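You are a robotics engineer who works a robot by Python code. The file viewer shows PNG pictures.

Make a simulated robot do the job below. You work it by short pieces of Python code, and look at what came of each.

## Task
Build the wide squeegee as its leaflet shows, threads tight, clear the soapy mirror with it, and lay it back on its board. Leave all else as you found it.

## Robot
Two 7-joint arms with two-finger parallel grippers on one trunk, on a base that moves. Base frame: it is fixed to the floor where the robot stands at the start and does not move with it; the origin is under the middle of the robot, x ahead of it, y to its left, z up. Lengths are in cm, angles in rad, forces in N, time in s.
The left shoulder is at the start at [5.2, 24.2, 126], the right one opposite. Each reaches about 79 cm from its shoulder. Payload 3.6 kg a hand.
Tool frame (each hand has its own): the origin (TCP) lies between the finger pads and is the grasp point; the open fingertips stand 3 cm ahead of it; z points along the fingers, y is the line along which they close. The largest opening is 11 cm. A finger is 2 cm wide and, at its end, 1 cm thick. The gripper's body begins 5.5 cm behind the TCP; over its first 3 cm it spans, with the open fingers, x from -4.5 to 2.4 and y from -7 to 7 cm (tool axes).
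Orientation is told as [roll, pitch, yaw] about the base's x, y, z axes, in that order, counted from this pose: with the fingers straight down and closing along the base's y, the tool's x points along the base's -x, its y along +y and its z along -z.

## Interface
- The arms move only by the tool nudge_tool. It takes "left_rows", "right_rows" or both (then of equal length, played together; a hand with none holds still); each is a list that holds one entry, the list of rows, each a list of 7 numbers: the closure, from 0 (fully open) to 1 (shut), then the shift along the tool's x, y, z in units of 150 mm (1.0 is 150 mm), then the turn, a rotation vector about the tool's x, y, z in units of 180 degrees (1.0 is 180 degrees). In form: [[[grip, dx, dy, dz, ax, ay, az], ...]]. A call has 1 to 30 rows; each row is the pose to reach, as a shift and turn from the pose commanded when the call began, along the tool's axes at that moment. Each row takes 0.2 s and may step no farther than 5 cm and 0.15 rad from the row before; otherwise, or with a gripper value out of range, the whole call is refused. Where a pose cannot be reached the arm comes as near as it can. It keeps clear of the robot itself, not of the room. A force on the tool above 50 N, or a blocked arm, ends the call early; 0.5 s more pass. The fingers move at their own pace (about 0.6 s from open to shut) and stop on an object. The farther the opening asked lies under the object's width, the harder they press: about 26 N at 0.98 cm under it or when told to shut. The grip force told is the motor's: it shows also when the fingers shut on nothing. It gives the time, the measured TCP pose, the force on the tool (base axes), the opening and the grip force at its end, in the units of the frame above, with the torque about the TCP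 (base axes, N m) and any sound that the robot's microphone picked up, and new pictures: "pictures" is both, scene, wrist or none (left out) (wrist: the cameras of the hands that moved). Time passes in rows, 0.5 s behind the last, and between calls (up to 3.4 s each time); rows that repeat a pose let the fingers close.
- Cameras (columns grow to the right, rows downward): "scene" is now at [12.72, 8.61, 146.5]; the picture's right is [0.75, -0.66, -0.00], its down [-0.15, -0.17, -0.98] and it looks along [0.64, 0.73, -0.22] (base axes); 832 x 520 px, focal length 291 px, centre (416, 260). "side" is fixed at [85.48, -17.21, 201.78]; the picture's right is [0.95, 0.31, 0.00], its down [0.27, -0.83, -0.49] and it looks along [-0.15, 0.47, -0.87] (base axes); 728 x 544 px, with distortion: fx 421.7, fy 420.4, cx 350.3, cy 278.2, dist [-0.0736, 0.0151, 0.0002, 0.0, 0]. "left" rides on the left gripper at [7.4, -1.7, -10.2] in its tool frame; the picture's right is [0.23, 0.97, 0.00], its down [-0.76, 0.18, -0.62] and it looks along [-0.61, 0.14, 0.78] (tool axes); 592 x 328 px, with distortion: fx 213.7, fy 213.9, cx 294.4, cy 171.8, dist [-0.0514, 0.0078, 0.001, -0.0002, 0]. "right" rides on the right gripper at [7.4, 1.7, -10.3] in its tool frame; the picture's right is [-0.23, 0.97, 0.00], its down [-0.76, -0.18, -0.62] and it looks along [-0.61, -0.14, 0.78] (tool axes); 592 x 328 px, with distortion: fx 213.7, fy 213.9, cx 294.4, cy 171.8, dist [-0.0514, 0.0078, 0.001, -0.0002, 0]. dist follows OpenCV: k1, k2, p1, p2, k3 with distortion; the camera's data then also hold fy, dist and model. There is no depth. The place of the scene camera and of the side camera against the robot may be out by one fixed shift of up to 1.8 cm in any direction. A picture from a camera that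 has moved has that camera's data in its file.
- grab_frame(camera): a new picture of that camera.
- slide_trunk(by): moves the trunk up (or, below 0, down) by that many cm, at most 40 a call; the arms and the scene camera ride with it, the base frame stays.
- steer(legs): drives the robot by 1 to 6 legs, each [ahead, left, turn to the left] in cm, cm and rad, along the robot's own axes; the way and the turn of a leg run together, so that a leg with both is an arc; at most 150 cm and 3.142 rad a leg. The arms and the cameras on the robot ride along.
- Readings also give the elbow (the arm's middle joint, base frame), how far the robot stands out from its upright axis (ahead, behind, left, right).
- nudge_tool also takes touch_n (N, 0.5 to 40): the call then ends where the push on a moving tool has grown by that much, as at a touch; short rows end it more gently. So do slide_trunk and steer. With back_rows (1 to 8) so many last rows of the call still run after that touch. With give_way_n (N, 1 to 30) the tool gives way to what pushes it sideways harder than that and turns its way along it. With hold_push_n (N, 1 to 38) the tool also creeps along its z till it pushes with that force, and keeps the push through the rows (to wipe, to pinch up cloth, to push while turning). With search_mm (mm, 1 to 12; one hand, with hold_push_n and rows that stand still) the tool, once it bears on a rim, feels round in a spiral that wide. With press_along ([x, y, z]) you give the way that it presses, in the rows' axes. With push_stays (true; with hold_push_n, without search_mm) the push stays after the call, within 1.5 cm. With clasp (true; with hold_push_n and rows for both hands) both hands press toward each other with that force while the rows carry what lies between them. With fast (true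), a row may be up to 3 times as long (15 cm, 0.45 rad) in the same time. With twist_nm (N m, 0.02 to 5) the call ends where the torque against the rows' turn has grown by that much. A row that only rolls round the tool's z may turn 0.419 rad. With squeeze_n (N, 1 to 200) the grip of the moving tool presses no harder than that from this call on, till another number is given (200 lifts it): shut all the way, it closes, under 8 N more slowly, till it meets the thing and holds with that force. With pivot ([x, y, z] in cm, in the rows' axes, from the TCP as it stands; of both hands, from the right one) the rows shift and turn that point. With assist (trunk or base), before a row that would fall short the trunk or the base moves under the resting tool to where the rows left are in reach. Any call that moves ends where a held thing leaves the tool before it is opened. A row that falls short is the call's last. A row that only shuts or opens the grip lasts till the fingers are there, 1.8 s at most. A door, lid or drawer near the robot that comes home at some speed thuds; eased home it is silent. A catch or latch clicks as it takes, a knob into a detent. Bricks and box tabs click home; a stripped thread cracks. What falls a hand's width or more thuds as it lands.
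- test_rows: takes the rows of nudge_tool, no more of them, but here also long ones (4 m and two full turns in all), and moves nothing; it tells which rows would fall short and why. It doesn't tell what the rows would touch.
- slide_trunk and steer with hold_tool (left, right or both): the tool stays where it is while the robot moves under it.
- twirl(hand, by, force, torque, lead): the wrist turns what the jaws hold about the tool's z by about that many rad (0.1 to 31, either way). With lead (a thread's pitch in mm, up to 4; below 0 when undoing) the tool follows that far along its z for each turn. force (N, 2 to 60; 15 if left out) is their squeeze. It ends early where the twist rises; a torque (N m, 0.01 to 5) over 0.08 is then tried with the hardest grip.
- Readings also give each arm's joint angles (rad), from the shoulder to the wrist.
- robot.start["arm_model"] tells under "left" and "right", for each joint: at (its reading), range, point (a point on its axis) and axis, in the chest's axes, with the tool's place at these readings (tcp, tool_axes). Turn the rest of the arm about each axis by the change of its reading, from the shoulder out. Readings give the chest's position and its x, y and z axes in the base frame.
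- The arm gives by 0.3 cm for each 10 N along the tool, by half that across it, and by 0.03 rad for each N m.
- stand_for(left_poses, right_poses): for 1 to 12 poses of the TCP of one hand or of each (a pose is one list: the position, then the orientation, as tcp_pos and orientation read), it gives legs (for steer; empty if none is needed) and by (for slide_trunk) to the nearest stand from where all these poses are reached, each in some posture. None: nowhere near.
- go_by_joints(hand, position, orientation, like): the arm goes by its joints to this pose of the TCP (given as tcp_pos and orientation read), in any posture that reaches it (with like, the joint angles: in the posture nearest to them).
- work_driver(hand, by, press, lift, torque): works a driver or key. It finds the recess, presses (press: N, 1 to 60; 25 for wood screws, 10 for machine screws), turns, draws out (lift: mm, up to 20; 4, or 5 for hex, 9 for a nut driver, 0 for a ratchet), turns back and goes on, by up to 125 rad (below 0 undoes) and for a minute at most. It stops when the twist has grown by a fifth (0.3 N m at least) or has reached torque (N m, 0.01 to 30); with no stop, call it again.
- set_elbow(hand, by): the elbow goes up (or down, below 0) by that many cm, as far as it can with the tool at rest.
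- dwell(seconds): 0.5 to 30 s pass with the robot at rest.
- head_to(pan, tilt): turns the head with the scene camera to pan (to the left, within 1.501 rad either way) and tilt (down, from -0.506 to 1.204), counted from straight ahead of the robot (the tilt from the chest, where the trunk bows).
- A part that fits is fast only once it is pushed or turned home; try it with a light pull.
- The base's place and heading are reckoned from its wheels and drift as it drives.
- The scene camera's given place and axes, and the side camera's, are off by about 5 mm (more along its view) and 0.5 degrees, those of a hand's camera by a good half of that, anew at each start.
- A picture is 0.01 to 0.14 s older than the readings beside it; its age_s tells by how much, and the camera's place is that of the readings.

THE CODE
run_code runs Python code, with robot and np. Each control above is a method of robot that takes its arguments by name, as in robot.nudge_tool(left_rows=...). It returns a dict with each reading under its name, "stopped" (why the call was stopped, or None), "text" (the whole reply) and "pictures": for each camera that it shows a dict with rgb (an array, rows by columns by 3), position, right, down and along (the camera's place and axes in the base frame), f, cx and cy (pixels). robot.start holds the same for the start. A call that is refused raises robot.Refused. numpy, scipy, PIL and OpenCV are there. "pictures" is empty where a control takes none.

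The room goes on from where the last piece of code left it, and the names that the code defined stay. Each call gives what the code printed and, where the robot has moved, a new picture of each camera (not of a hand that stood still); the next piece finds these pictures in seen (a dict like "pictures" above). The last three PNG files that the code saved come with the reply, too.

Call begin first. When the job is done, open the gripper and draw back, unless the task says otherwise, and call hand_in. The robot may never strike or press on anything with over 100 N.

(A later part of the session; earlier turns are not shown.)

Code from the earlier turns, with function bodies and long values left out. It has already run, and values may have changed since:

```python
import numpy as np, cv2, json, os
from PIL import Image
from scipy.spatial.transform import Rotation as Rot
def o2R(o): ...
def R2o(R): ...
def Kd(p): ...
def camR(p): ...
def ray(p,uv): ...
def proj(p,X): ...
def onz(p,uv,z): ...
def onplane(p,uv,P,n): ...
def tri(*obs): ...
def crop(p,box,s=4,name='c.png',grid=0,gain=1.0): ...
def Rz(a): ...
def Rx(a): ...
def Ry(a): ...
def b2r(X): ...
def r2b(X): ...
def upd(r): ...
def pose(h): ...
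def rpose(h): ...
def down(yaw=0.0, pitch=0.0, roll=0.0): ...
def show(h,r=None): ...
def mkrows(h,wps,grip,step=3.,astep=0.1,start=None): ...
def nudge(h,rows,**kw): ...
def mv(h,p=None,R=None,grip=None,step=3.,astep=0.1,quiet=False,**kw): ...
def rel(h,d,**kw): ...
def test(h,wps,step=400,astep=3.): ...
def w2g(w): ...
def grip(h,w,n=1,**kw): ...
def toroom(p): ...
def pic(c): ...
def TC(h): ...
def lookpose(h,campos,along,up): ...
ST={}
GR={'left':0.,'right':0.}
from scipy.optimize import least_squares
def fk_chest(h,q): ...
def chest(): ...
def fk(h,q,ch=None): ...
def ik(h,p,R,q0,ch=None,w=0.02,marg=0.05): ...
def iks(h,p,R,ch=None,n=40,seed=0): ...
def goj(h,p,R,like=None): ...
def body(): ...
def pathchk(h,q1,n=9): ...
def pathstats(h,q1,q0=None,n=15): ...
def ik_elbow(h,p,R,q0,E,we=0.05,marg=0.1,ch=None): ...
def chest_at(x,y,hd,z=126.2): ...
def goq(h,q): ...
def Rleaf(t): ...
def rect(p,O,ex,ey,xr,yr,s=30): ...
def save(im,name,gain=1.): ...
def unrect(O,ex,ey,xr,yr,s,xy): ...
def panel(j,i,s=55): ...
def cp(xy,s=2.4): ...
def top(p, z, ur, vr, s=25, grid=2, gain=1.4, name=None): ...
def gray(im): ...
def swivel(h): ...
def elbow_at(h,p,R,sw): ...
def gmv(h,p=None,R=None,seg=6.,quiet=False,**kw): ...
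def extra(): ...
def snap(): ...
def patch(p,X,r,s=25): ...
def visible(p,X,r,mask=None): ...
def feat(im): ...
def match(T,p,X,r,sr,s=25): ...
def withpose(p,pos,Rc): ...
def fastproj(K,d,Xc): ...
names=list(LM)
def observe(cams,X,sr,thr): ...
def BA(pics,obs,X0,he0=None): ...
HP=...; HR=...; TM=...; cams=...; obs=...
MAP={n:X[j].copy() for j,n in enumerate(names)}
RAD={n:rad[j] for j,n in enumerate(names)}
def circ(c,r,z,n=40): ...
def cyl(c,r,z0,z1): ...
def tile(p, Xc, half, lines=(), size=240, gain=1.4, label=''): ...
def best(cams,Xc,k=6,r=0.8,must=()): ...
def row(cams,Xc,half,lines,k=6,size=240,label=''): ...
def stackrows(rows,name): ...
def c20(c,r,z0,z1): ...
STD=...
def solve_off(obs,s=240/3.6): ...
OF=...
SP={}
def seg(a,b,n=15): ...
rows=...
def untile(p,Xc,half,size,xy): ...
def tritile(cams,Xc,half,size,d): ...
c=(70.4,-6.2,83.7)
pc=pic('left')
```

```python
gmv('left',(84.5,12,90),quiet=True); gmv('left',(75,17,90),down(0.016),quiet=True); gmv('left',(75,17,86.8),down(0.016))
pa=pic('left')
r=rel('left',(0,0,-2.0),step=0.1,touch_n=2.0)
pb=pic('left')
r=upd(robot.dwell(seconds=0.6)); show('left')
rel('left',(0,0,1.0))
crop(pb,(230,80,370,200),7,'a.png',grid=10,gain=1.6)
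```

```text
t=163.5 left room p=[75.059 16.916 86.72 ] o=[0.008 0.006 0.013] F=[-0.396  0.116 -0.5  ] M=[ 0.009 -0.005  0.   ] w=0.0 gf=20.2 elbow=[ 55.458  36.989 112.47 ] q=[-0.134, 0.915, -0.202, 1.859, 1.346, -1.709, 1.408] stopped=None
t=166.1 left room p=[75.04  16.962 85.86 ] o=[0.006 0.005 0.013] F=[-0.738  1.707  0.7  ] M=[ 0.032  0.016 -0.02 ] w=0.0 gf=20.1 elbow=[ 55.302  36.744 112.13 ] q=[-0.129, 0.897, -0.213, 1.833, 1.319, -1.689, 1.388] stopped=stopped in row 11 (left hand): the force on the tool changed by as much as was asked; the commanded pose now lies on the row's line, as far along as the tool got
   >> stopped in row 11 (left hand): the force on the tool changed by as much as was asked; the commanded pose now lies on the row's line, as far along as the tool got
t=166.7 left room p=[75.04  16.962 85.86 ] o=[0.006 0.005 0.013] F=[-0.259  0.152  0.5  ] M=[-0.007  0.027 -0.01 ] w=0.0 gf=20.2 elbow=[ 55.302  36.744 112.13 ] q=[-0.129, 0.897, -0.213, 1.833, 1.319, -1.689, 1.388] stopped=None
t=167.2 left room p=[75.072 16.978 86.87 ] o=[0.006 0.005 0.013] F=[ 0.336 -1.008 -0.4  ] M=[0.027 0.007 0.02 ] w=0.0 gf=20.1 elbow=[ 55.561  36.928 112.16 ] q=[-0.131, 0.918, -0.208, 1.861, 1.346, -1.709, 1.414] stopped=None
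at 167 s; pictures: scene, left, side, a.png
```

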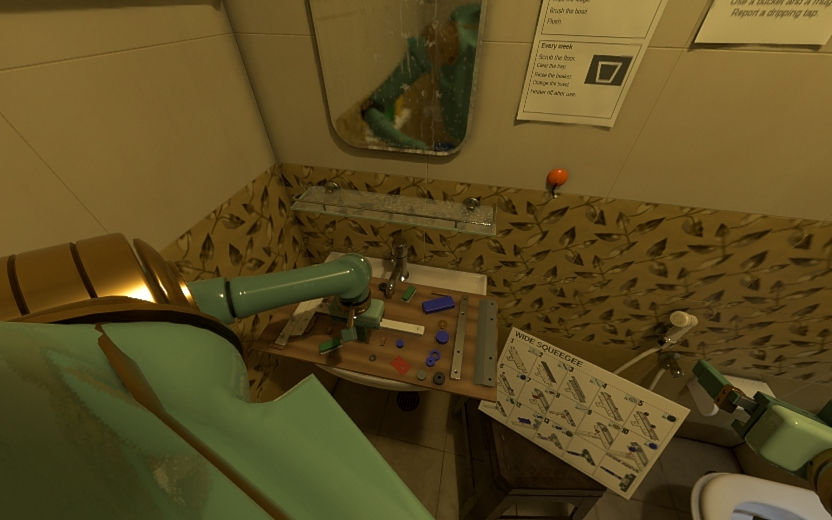

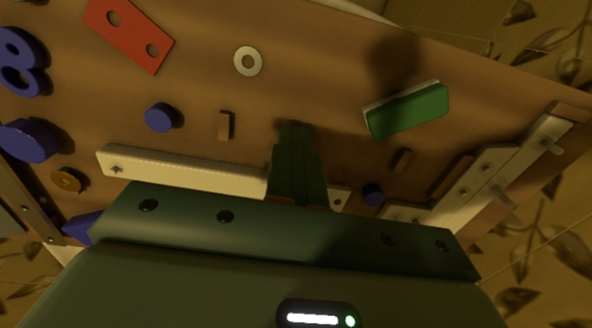

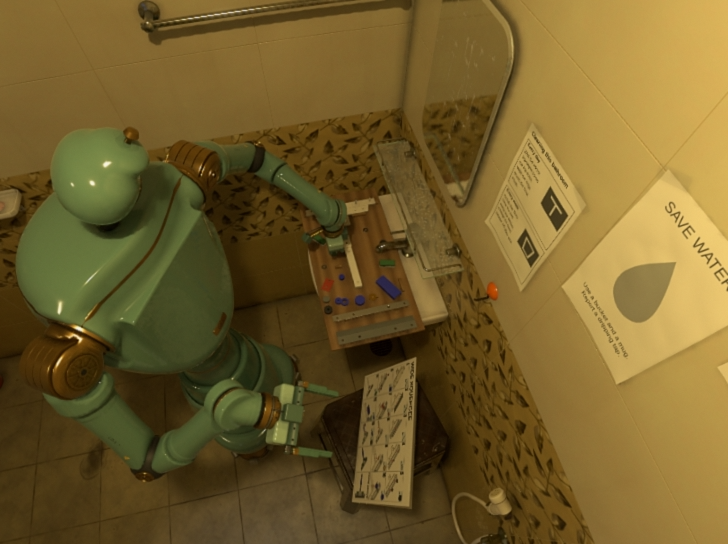

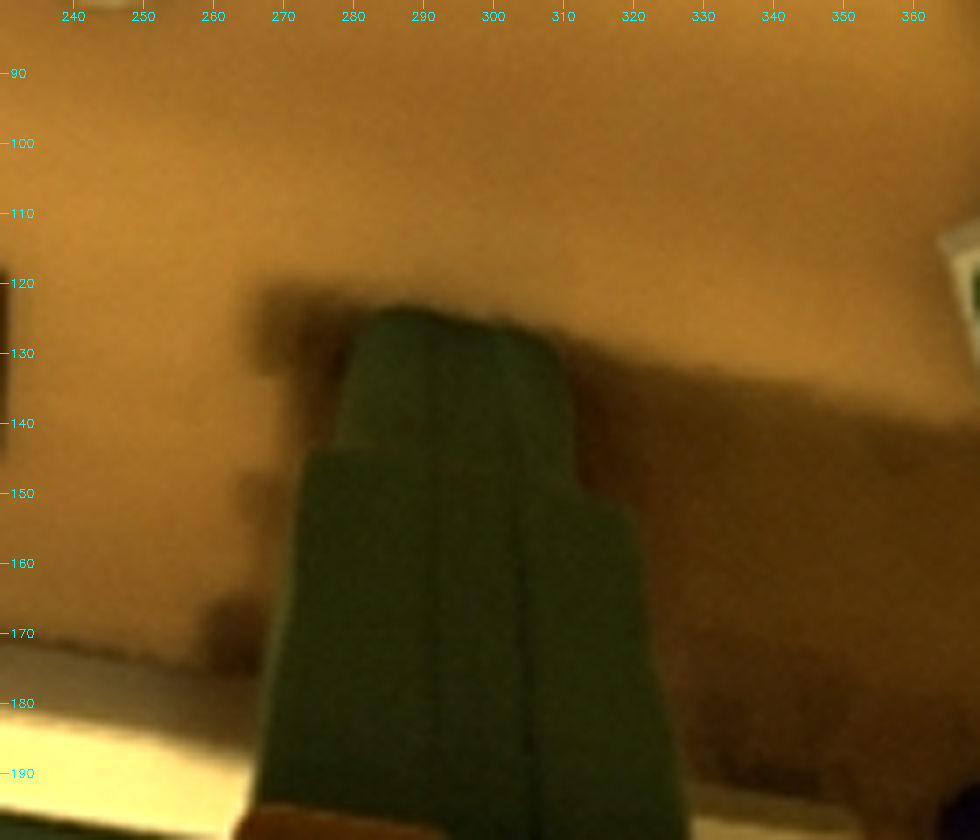

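```python
lib5=r'''
BODY=np.ones((328,592),np.uint8); cv2.fillPoly(BODY,[np.array([(130,177),(85,232),(10,328),(540,328),(484,277),(452,224)])],0); BODY[:3]=0;BODY[:,:3]=0;BODY[:,-3:]=0
def handmask(p,w):
    m=BODY.copy(); K,d=Kd(p)
    for s in(-1,1):
        P=np.array([[x,s*y,z] for x in(-1.2,1.2) for y,z in[(w/2-.15,3.15),(w/2+1.1,3.15),(w/2-.15,-5.5),(w/2+2.3,-5.5),(w/2+1.6,0.6)]])
        cv2.fillConvexPoly(m,cv2.convexHull(fastproj(K,d,(P-HP)@HR).astype(np.int32)),0)
    return m
def camfrom(p,t,R):
    q=withpose(p,t+R@HP,R@HR); q['tcp']=(t,R); return q
def loc(verbose=True,use=None,sr=0.36):
    p=pic('left'); t,R=p['tcp']; p=camfrom(p,t,R); p['w']=ST['left_gripper_width']; p['read']=(t,R); m=handmask(p,p['w']); K,d=Kd(p)
    Xs=[];U=[];nm=[]
    for n in (ACT if use is None else use):
        Xn=MAP[n]; tilt=(p['position'][2]-Xn[2])/np.linalg.norm(p['position']-Xn)
        if tilt>0.5 and visible(p,Xn,RAD[n]+.05,m)>4.5:
            uv,s=match(TM[n][0],p,Xn,RAD[n],sr)
            if s>0.8: Xs.append(Xn);U.append(uv);nm.append(n)
    if len(Xs)>=2:
        Xs=np.array(Xs);U=np.array(U)
        def f(x,raw=False):
            RR=Rot.from_rotvec(x[3:]).as_matrix()@R; r=(fastproj(K,d,(Xs-(t+x[:3]+RR@HP))@(RR@HR))-U)
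            if raw: return np.linalg.norm(r,axis=1)
            r=r/0.35; e=np.linalg.norm(r,axis=1,keepdims=True); r=r*np.sqrt(np.log1p(e**2/2)*2)/(e+1e-9)
            return np.r_[r.ravel(),x/np.array([.07]*3+[.0015]*3)]
        s=least_squares(f,np.zeros(6)); x=s.x; p2=camfrom(p,t+x[:3],Rot.from_rotvec(x[3:]).as_matrix()@R)
        if verbose: print('loc',p2['tcp'][0],R2o(p2['tcp'][1]),'corr',x[:3].round(2),'n',len(nm),'med',np.median(f(x,True)).round(2))
        return p2
    if verbose: print('loc (reading only)',t,R2o(R))
    return p
def step_to(p,R,cur,grip=None,step=1.0,hold=2,astep=0.08,**kw):
    g=GR['left'] if grip is None else grip
    rows=mkrows('left',[(p,R)],g,step,astep,start=cur); rows+=[rows[-1]]*hold
    return nudge('left',rows,**kw)
def fine(p,R,tol=0.035,n=3,verbose=False):
    p=np.array(p,float)
    for i in range(n+1):
        c=loc(False); t,Rm=c['tcp']; e=p-t; er=Rot.from_matrix(R@Rm.T).as_rotvec()
        if verbose: print('  err',e,er)
        if (np.abs(e).max()<tol and np.abs(er).max()<0.0025) or i==n: break
        r=step_to(p,R,c['tcp'])
        if r['stopped']: show('left'); raise RuntimeError('stopped')
    print('fine',t,R2o(Rm),'err',e,er); return c
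'''
open('lib5.py','w').write(lib5); exec(lib5)
cnt={n:sum(o[1]==j for o in obs) for j,n in enumerate(names)}
ACT=[n for n in names if cnt[n]>=3]
c=fine((75,17,86.6),down(0.016),verbose=True)
r=rel('left',(0,0,-1.5),step=0.1,touch_n=5.0); c=loc()
upd(robot.dwell(seconds=0.6)); show('left')
rel('left',(0,0,1.0)); c=loc()
```

```text
err [-0.086  0.136 -0.236] [-0.005 -0.005  0.003]
  err [-0.014  0.054 -0.003] [0.002 0.005 0.003]
  err [-0.017 -0.035  0.061] [ 0.003 -0.003  0.002]
  err [ 0.049 -0.011 -0.012] [ 0.002 -0.002  0.002]
fine [74.951 17.011 86.612] [-0.002  0.002  0.014] err [ 0.049 -0.011 -0.012] [ 0.002 -0.002  0.002]
t=172.1 left room p=[75.131 17.117 85.94 ] o=[-0.001  0.003  0.012] F=[-0.589  0.577  2.1  ] M=[ 0.009 -0.005 -0.03 ] w=0.0 gf=20.1 elbow=[ 55.3    36.977 111.81 ] q=[-0.143, 0.904, -0.206, 1.838, 1.318, -1.669, 1.377] stopped=stopped in row 11 (left hand): the force on the tool changed by as much as was asked; the commanded pose now lies on the row's line, as far along as the tool got
   >> stopped in row 11 (left hand): the force on the tool changed by as much as was asked; the commanded pose now lies on the row's line, as far along as the tool got
loc [74.962 17.088 85.882] [-0.002  0.003  0.013] corr [-0.17 -0.03 -0.06] n 6 med 0.62
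t=172.7 left room p=[75.131 17.117 85.94 ] o=[-0.001  0.003  0.012] F=[-0.03  -0.446  0.7  ] M=[ 0.031 -0.007 -0.01 ] w=0.0 gf=19.8 elbow=[ 55.3    36.977 111.81 ] q=[-0.143, 0.904, -0.206, 1.838, 1.319, -1.669, 1.377] stopped=None
t=173.2 left room p=[74.796 17.14  86.93 ] o=[-0.003  0.003  0.012] F=[-0.152 -0.259  0.5  ] M=[ 0.032  0.016 -0.02 ] w=0.0 gf=20.0 elbow=[ 55.299  37.43  112.67 ] q=[-0.152, 0.927, -0.197, 1.871, 1.344, -1.686, 1.405] stopped=None
loc [74.828 17.022 86.834] [-0.004  0.003  0.014] corr [ 0.03 -0.12 -0.1 ] n 10 med 0.36
at 173 s; pictures: scene, left, side
```

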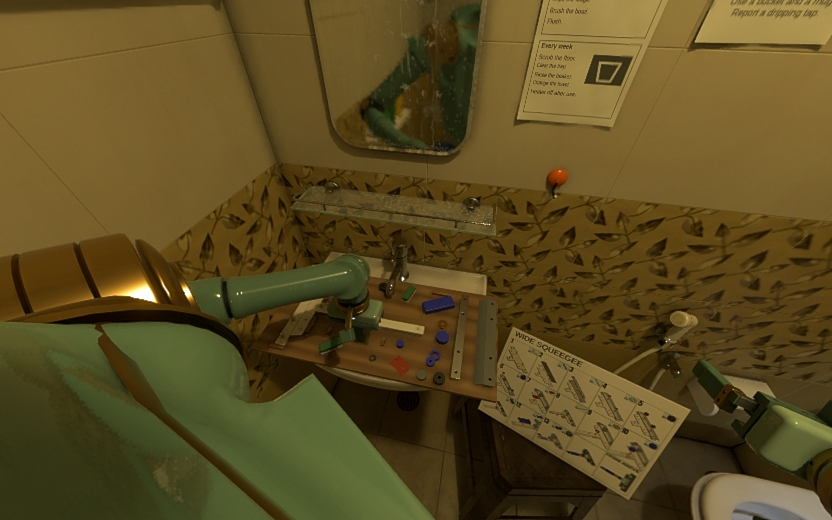

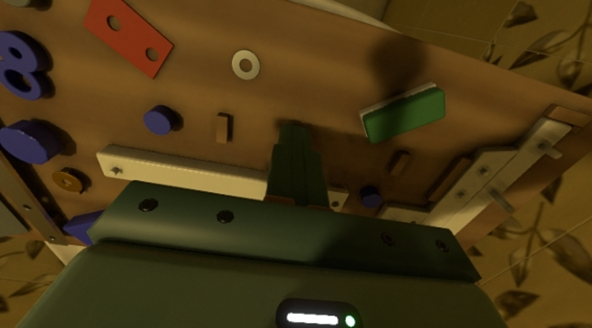

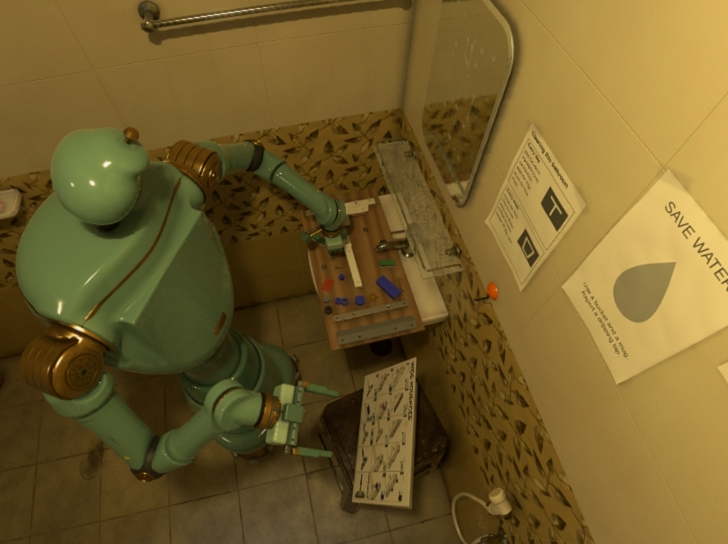

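```python
gmv('left',(76,14,96),down(0.016),grip=0.0,quiet=True)
gmv('left',(84,24,101),down(-0.9,-0.75),quiet=True); t1=loc(); show('left')
gmv('left',(82,2,101),down(0.45,-0.75),quiet=True); t2=loc(); show('left')
gmv('left',(76,0,99),down(-0.2))
crop(t1,(0,0,592,230),2.4,'a.png',grid=20,gain=1.4);crop(t2,(0,0,592,230),2.4,'b.png',grid=20,gain=1.4)
```

```text
loc (reading only) [ 84.014  23.931 101.11 ] [-0.006 -0.745 -0.893]
t=179.5 left room p=[ 84.014  23.931 101.11 ] o=[-0.006 -0.745 -0.893] F=[-0.354 -0.604 -0.5  ] M=[-0.001 -0.022  0.   ] w=10.97 gf=0.0 elbow=[ 47.826  35.932 108.84 ] q=[-0.318, 0.614, 0.731, 1.862, 1.714, -1.583, -0.276] stopped=None
loc [ 81.971   2.067 100.87 ] [-0.    -0.748  0.45 ] corr [-0.   -0.01 -0.02] n 3 med 0.21
t=183.3 left room p=[ 81.975   2.074 100.89 ] o=[ 0.    -0.748  0.45 ] F=[-0.726  0.541  0.   ] M=[-0.017  0.01  -0.01 ] w=10.97 gf=0.2 elbow=[ 48.631  10.008 101.67 ] q=[0.171, -0.077, -0.063, 2.032, -0.01, -2.042, 1.466] stopped=None
t=187.3 left room p=[76.046  0.065 99.01 ] o=[ 0.003 -0.003 -0.197] F=[-0.309  0.065 -0.7  ] M=[ 0.01   0.017 -0.04 ] w=10.97 gf=0.1 elbow=[ 66.597  27.159 113.81 ] q=[0.6, 0.808, -0.726, 1.974, 1.765, -2.236, 1.927] stopped=None
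at 187 s; pictures: scene, left, side, a.png, b.png
```

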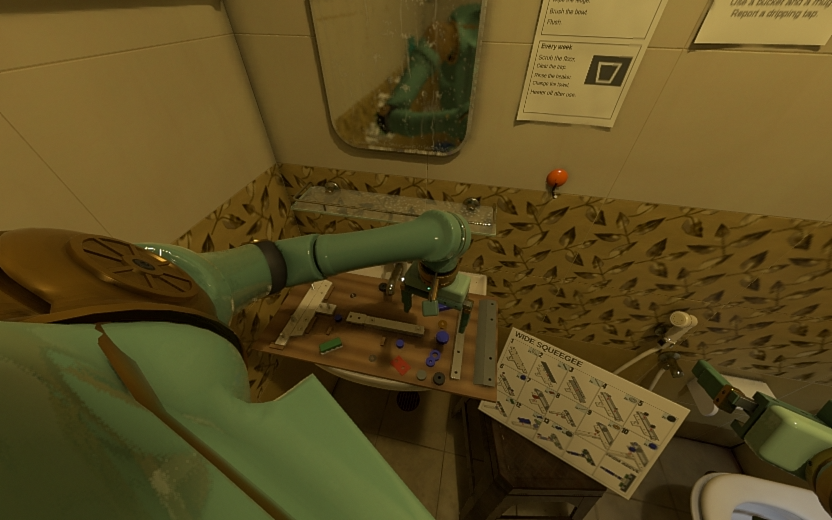

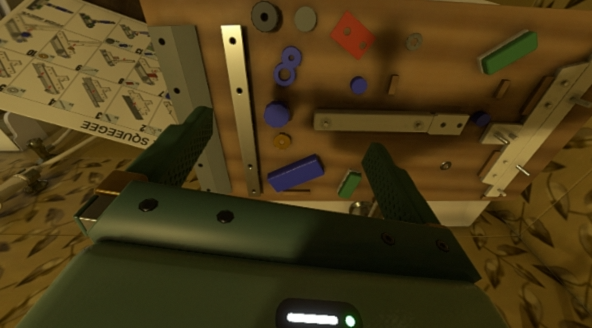

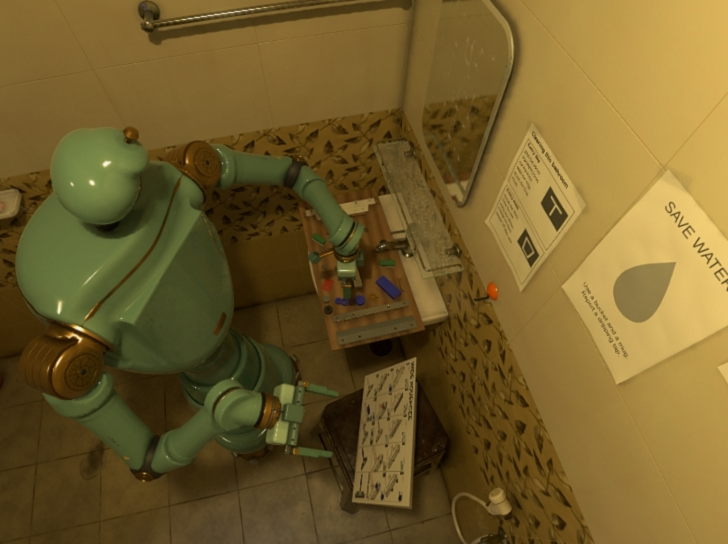

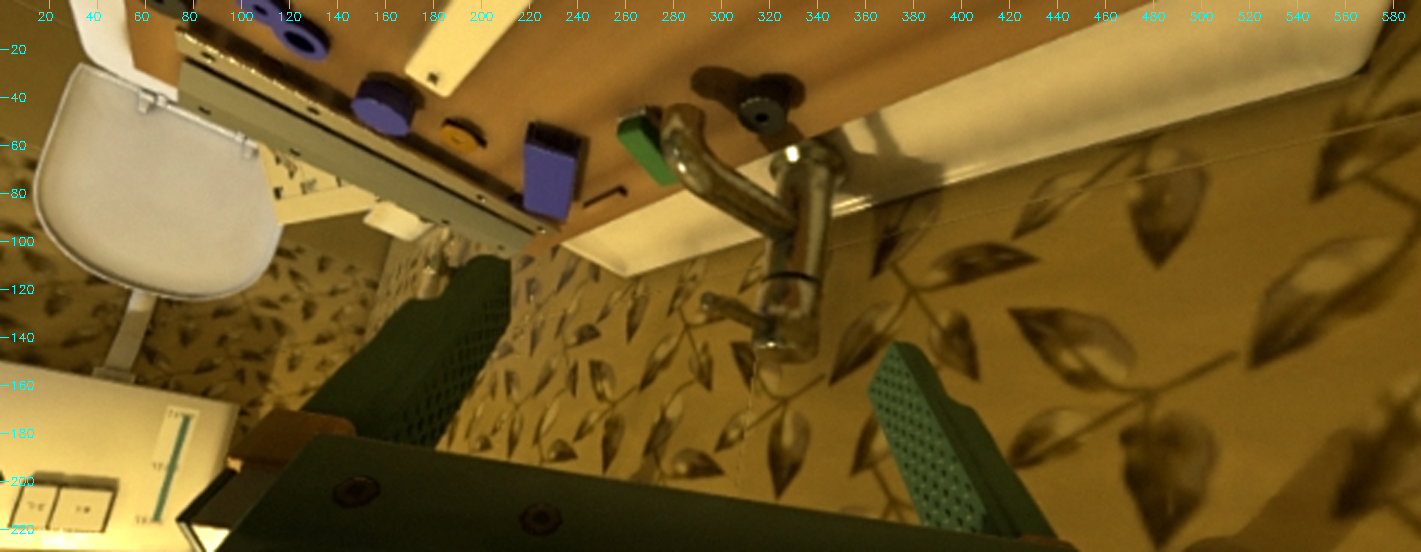

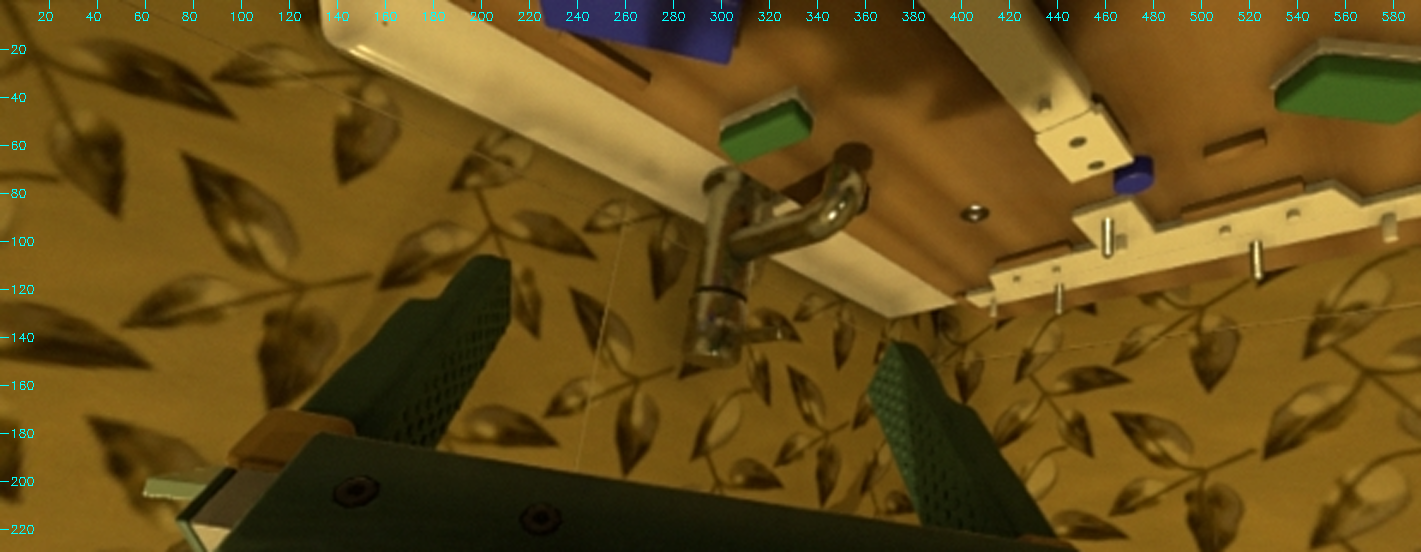

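```python
for n,a,b in [('spout end',(682,112),(843,172)),('spout bend',(682,160),(838,212)),('spout root',(788,222),(738,245)),('lever tip',(706,301),(782,333)),('top',(785,350),(712,355)),('base',(808,162),(727,185))]:
    print(n,*tri((t1,cp(a)),(t2,cp(b))))
print('lever tip2',*tri((t1,cp((706,301))),(t2,cp((782,333))),(cams[3],cp((90,497)))))
scn=pic('scene'); sdn=pic('side')
print('shelf FR',*tri((t2,cp((146,492))),(scn,(495,234)),(sdn,(423,277))))
print('shelf FR',*tri((t2,cp((146,492))),(scn,(495,234))))
print('shelf FL',*tri((scn,(291,208)),(sdn,(374,144))))
print('check board FL scene/side',*tri((scn,(496,400)),(sdn,(331,350))), proj(scn,MAP['hc5']),proj(sdn,MAP['hc5']),proj(sdn,MAP['b1']),proj(scn,MAP['b1']))
crop(scn,(250,170,530,420),4,'a.png',grid=20,gain=1.4); crop(sdn,(290,130,480,360),4,'b.png',grid=20,gain=1.2)
```

```text
spout end [89.519 14.023 84.593] [0.11, 0.11]
spout bend [89.859 14.171 87.049] [0.08, 0.08]
spout root [99.19  14.391 85.701] [0.05, 0.05]
lever tip [93.197 14.224 93.464] [0.02, 0.02]
top [100.515  14.488  93.745] [0.08, 0.08]
base [101.145  14.005  80.076] [0.21, 0.21]
lever tip2 [93.163 14.211 93.449] [0.06, 0.01, 0.06]
shelf FR [ 95.298  -9.261 106.396] [0.98, 0.97, 0.15]
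shelf FR [ 95.783  -9.36  106.295] [0.95, 0.95]
shelf FL [ 94.53   41.381 106.597] [0.31, 0.31]
check board FL scene/side [ 69.207 -14.422  82.079] [0.77, 0.77] [341.311 310.957] [348.891 226.118] [340.373 341.326] [496.404 386.766]
at 187 s; pictures: a.png, b.png
```

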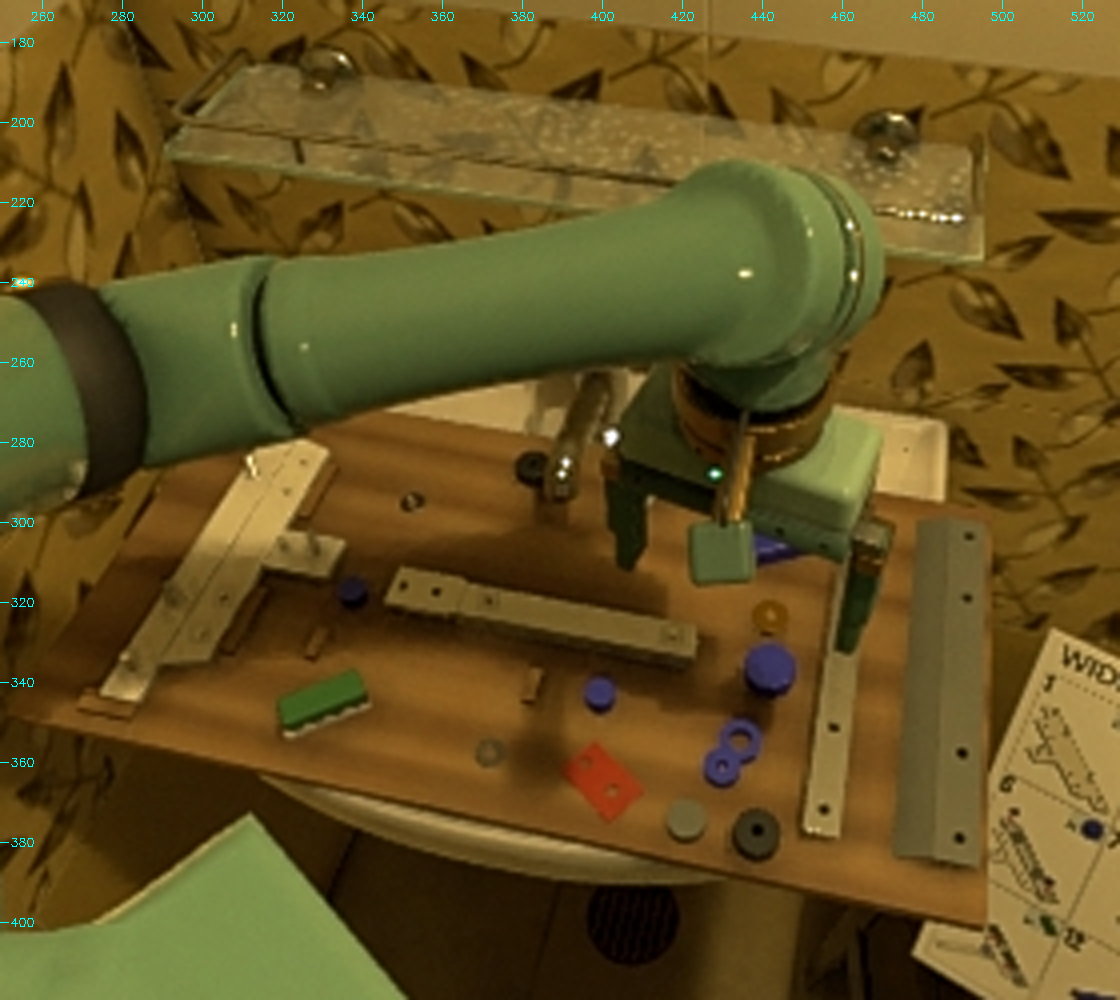

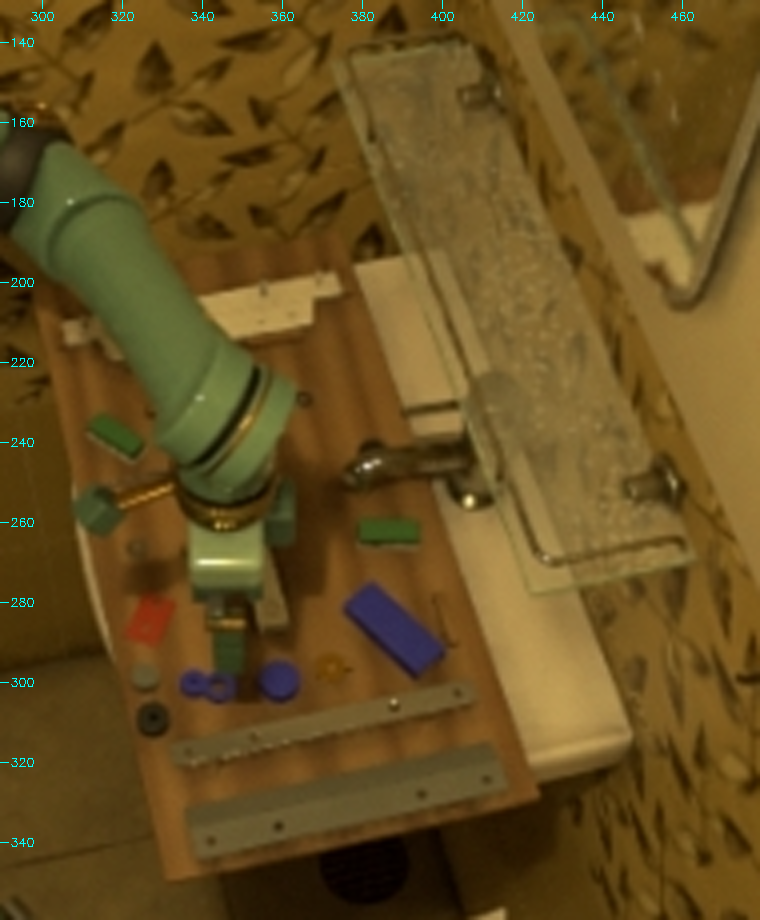

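```python
gmv('left',(68,-8,95),down(0.,-0.45),quiet=True)
print(test('left',[((63,-10,86),down(0,-0.7))]))
gmv('left',(63,-10,86),down(0,-0.7)); l1=loc()
gmv('left',(68,-8,95),down(0.,-0.45),quiet=True)
def elev(p,u,vr,zr,s=90,gain=1.5,name=None):
    im=rect(p,(u,0,0),(0,-1,0),(0,0,1),(-vr[1],-vr[0]),zr,s); im=np.clip(im*float(gain),0,255).astype(np.uint8)
    for v in np.arange(np.ceil(vr[0]),vr[1],1):
        X=int(round((vr[1]-v)*s)); cv2.line(im,(X,0),(X,7),(0,255,255),1); cv2.putText(im,'%g'%v,(X-8,18),0,.38,(0,255,255),1)
    for z in np.arange(np.ceil(zr[0]),zr[1],0.5):
        Y=int(round((zr[1]-z)*s)); cv2.line(im,(0,Y),(7,Y),(0,255,255),1); cv2.putText(im,'%g'%z,(9,Y+4),0,.38,(0,255,255),1)
    if name: Image.fromarray(im).save(name)
    return im
elev(l1,70.3,(-16,-3),(81,87),100,2.0,'a.png')
# wall plane sweep
def sweep(pa,pb,vs,ur,zr):
    out=[]
    for v in vs:
        A=gray(rect(pa,(0,v,0),(1,0,0),(0,0,1),ur,zr,6));B=gray(rect(pb,(0,v,0),(1,0,0),(0,0,1),ur,zr,6)); m=(A>0)&(B>0)
        out.append(np.corrcoef(A[m],B[m])[0,1])
    return vs[int(np.argmax(out))],max(out)
print(sweep(cams[2],cams[4],np.arange(46,54,0.1),(76,86),(76,86)),sweep(cams[2],cams[3],np.arange(46,54,0.1),(82,92),(76,86)))
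```

```text
every row is in reach
t=190.0 left room p=[63.012 -9.996 86.19 ] o=[-0.004 -0.701  0.003] F=[ 0.208 -0.238 -0.6  ] M=[ 0.016 -0.032  0.   ] w=10.97 gf=0.0 elbow=[ 58.546  17.574 103.98 ] q=[0.428, 0.386, -1.384, 1.848, 0.525, -2.175, 2.599] stopped=None
loc (reading only) [63.012 -9.996 86.19 ] [-0.004 -0.701  0.003]
(np.float64(49.40000000000005), np.float64(0.6252992259771588)) (np.float64(51.900000000000084), np.float64(0.3320791984688748))
at 191 s; pictures: scene, left, side, a.png
```

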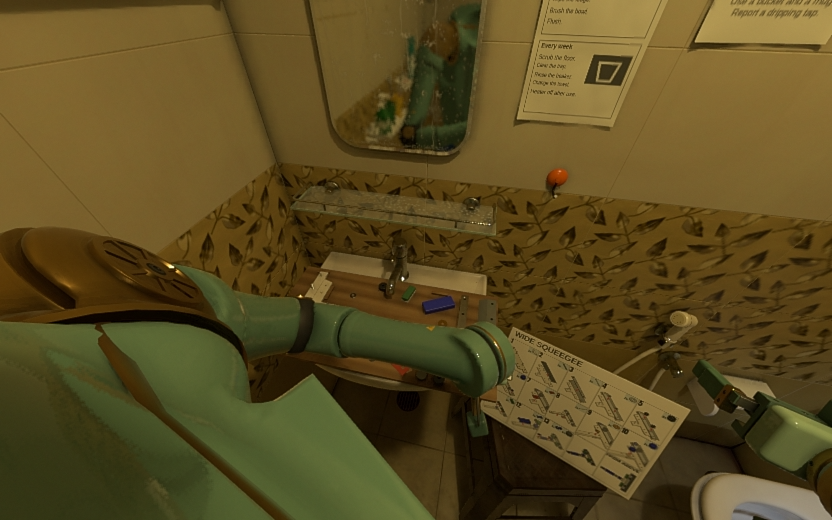

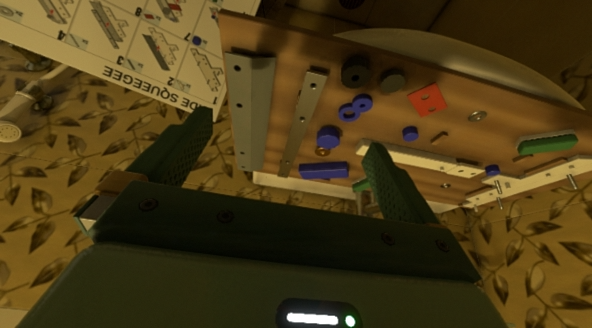

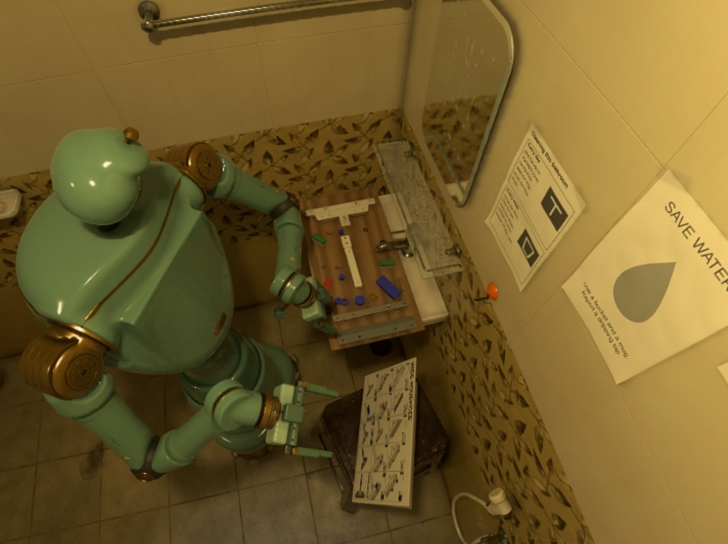

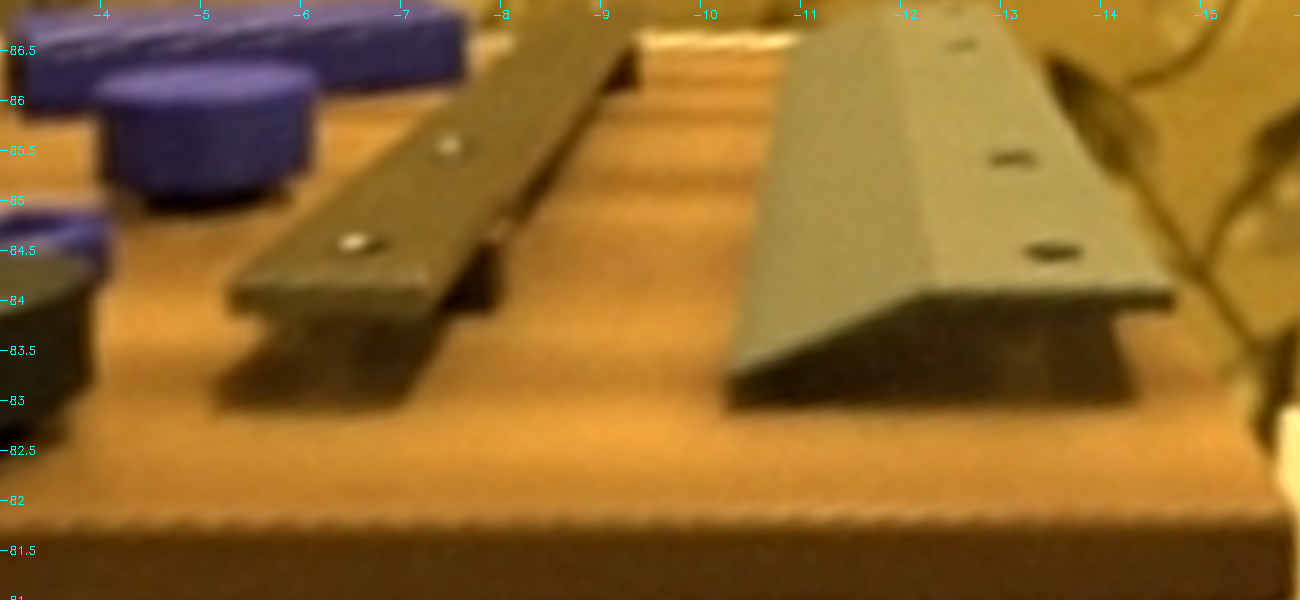

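```python
ZT=85.87  # TCP height at which the fingertips touch the board
gmv('left',(80,-12,92),down(0.02),grip=w2g(6.0),quiet=True)
gmv('left',(83.3,-12.25,88.2),down(0.02),quiet=True)
c=fine((83.3,-12.25,88.0),down(0.02))
step_to(np.array((83.3,-12.25,86.3)),down(0.02),c['tcp'],step=0.5,touch_n=6); show('left')
c=fine((83.3,-12.25,86.0),down(0.02),n=2); show('left')
g0=c; crop(c,(150,0,450,220),4,'a.png',grid=20,gain=1.5)
```

```text
fine [ 83.29  -12.174  87.966] [ 0.001 -0.002  0.027] err [ 0.01  -0.076  0.034] [-0.001  0.002 -0.007]
t=197.2 left room p=[ 83.372 -12.375  86.43 ] o=[-0.001  0.002  0.018] F=[-0.985  0.693 -0.2  ] M=[0.014 0.004 0.04 ] w=5.97 gf=0.1 elbow=[ 66.689  10.682 110.55 ] q=[0.785, 0.29, -0.822, 1.042, 1.239, -1.77, 1.569] stopped=None
fine [ 83.396 -12.245  86.024] [-0.001  0.002  0.017] err [-0.096 -0.005 -0.024] [ 0.001 -0.002  0.003]
t=198.8 left room p=[ 83.421 -12.172  86.14 ] o=[-0.001  0.002  0.018] F=[ 0.309 -0.065  0.   ] M=[ 0.024 -0.037  0.02 ] w=5.97 gf=0.1 elbow=[ 66.351  10.52  110.62 ] q=[0.784, 0.288, -0.824, 1.033, 1.232, -1.758, 1.56] stopped=None
at 199 s; pictures: scene, left, side, a.png
```

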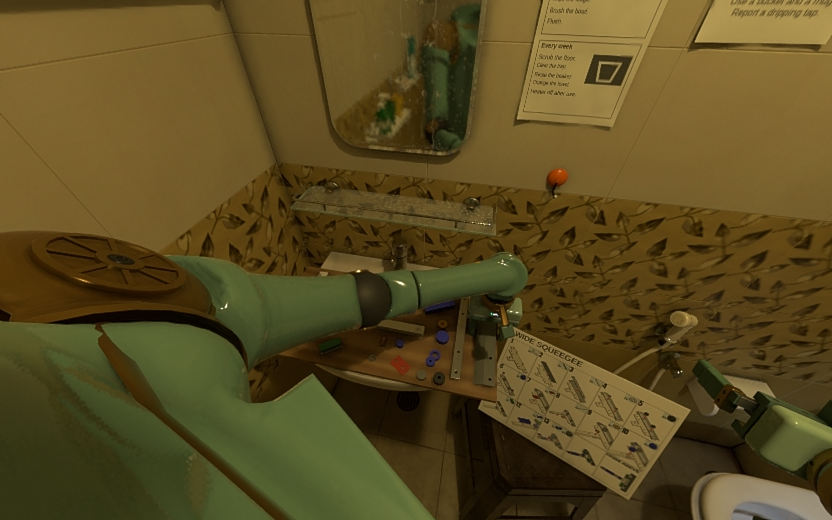

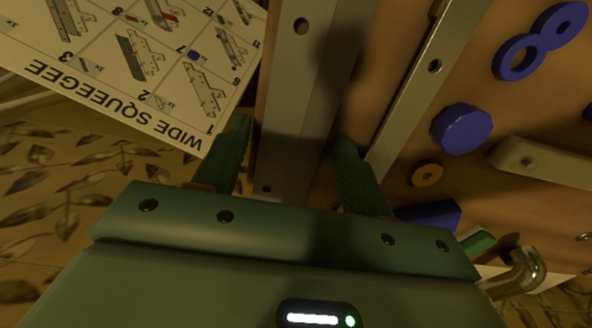

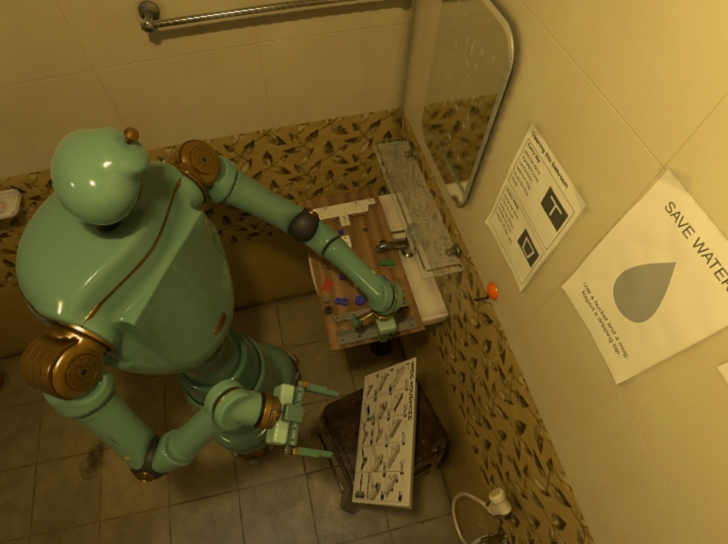

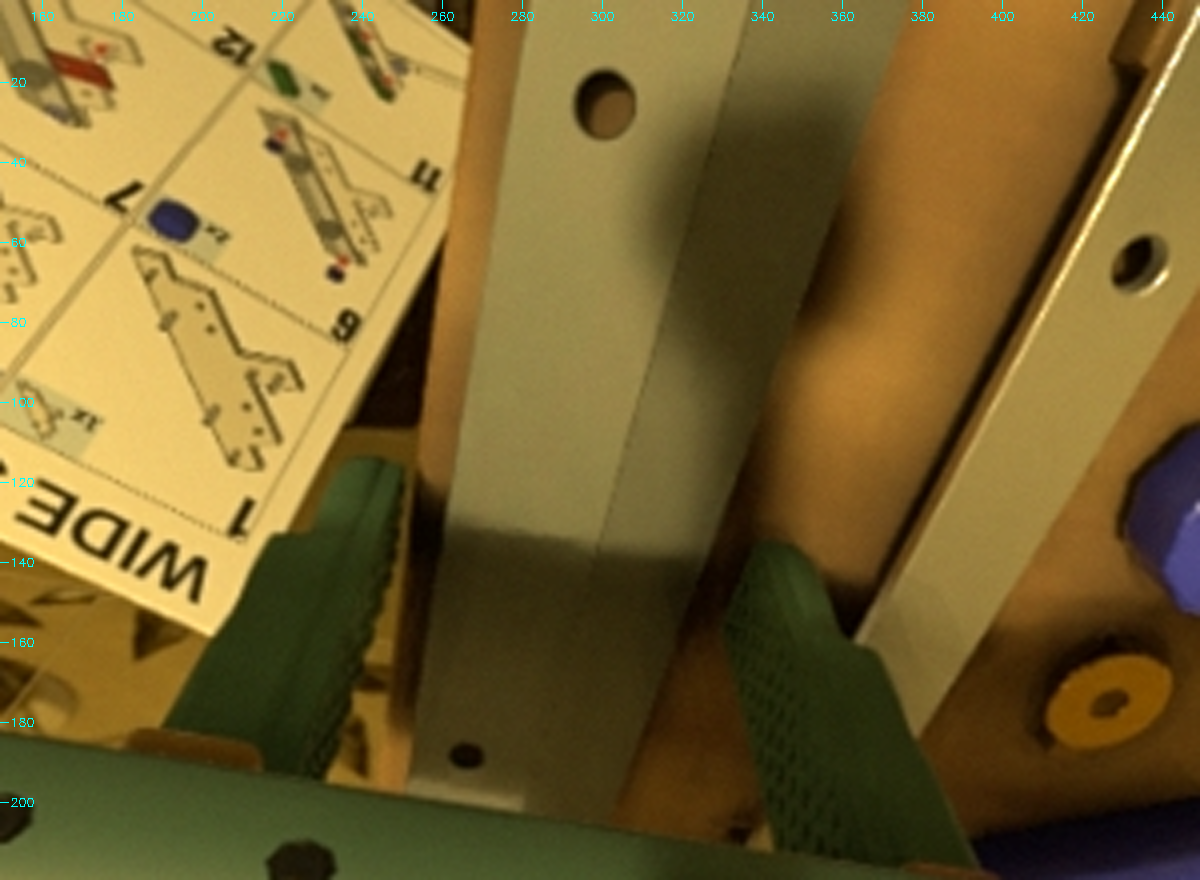

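```python
rel('left',(0,0,-0.1),quiet=True)
grip('left',0,squeeze_n=14)
g1=loc()
rel('left',(0,0,1.5),step=0.3)
g2=loc()
ims=[crop(g,(220,0,400,210),3,None,grid=20,gain=1.5) for g in (g1,g2)]
Image.fromarray(np.hstack(ims)).save('a.png')
```

```text
t=200.4 left room p=[ 83.311 -12.281  85.94 ] o=[ 0.002 -0.005  0.026] F=[-0.848  0.729  0.2  ] M=[ 0.026 -0.015  0.04 ] w=4.48 gf=12.3 elbow=[ 66.367  10.627 110.68 ] q=[0.782, 0.286, -0.826, 1.03, 1.225, -1.752, 1.564] stopped=None
loc [ 83.316 -12.219  85.897] [ 0.002 -0.005  0.025] corr [ 0.    0.06 -0.04] n 4 med 2.43
t=201.6 left room p=[ 83.421 -12.311  87.48 ] o=[ 0.004 -0.007  0.026] F=[ 0.351 -0.785 -0.2  ] M=[-0.032 -0.016 -0.01 ] w=4.48 gf=12.3 elbow=[ 66.804  10.997 110.7  ] q=[0.785, 0.304, -0.813, 1.091, 1.258, -1.817, 1.613] stopped=None
loc [ 83.433 -12.283  87.479] [ 0.004 -0.007  0.025] corr [ 0.01  0.03 -0.  ] n 4 med 0.84
at 202 s; pictures: scene, left, side, a.png
```

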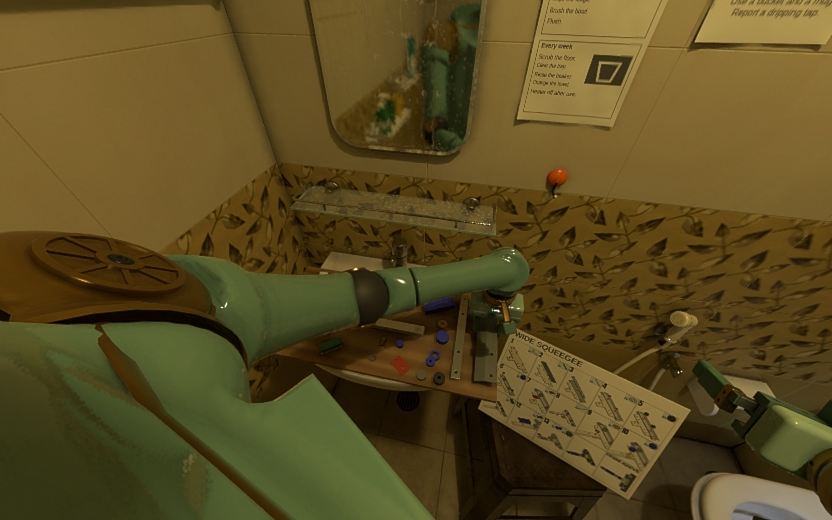

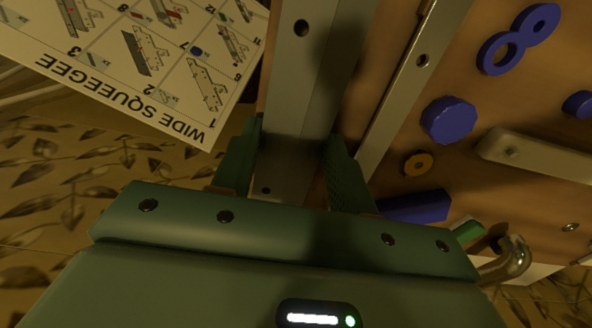

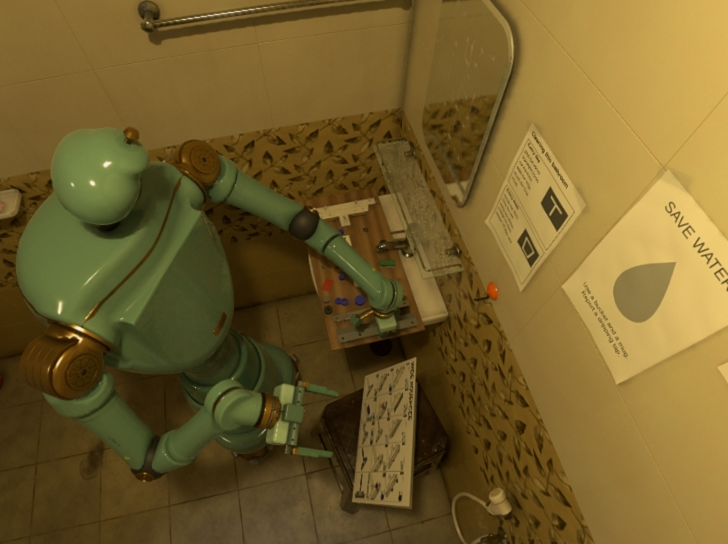

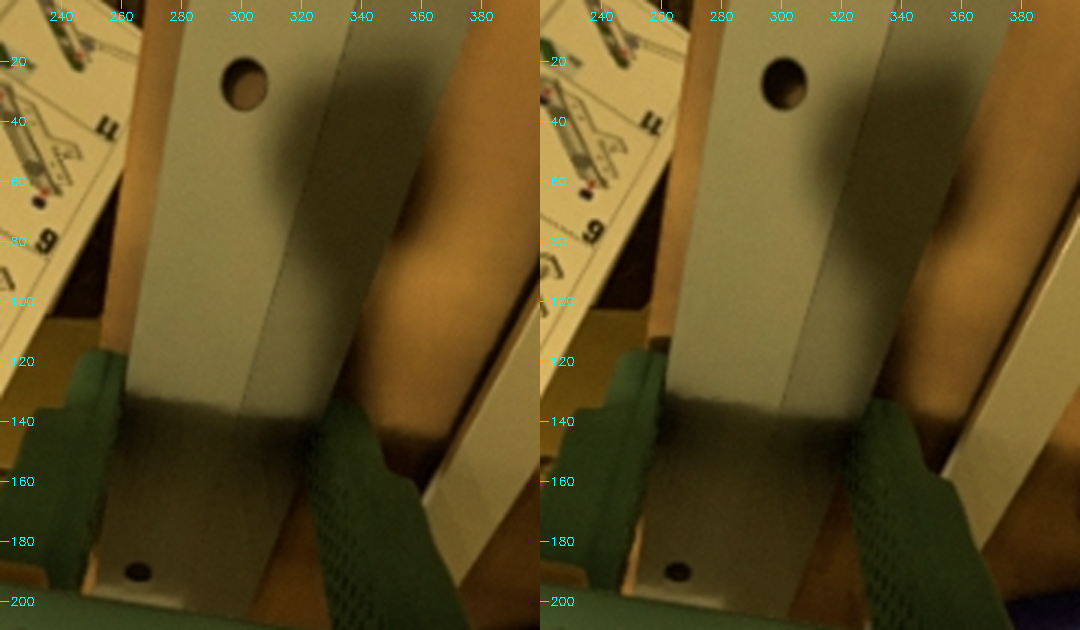

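```python
ACT=[n for n in ACT if n not in('b1','b2','b3','b4','blc1','blc2')]
def intool(p,uv,z):
    K,d=Kd(p); x=cv2.undistortPointsIter(np.array(uv,float).reshape(1,1,2),K,d,None,None,(3,50,1e-9)).ravel(); v=HR@np.array([x[0],x[1],1.]); return HP+v*(z-HP[2])/v[2]
for z in(1.7,1.8,1.9):
    A=intool(g2,(300.8,27.5),z);B=intool(g2,(265.5,190.2),z); print(A,B,np.linalg.norm(A-B))
t,R=g1['tcp']; print(R.T@(np.array([76.74,-13.56,84.12])-t),R.T@(np.array([87.7,-13.32,84.12])-t))
gmv('left',(83,-12,91.5),quiet=True,step=2); gmv('left',(73.5,-10,92),quiet=True,step=2); gmv('left',(73.5,30,92),down(0.016),quiet=True,step=2); gmv('left',(78,37.3,91),down(0.016),quiet=True,step=2); gmv('left',(82.5,37.3,90),down(0.016),step=2)
c=loc(); crop(c,(120,0,420,210),4,'a.png',grid=20,gain=1.5)
```

```text
[ 6.606 -1.101  1.7  ] [-4.215 -1.182  1.7  ] 10.821099847158061
[ 6.6   -1.096  1.8  ] [-4.311 -1.178  1.8  ] 10.91181399911086
[ 6.594 -1.092  1.9  ] [-4.408 -1.174  1.9  ] 11.002528151063654
[ 6.617 -1.178  1.74 ] [-4.346 -1.214  1.797]
t=212.6 left room p=[82.535 37.153 89.85 ] o=[ 0.001 -0.007  0.017] F=[ 0.684  0.179 -0.3  ] M=[ 0.035 -0.02   0.   ] w=4.48 gf=12.1 elbow=[ 61.011  41.64  127.95 ] q=[-0.134, 1.496, -0.531, 1.393, 1.89, -0.986, 0.613] stopped=None
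loc [82.608 37.123 89.894] [ 0.001 -0.007  0.018] corr [ 0.07 -0.03  0.04] n 8 med 0.32
at 213 s; pictures: scene, left, side, a.png
```

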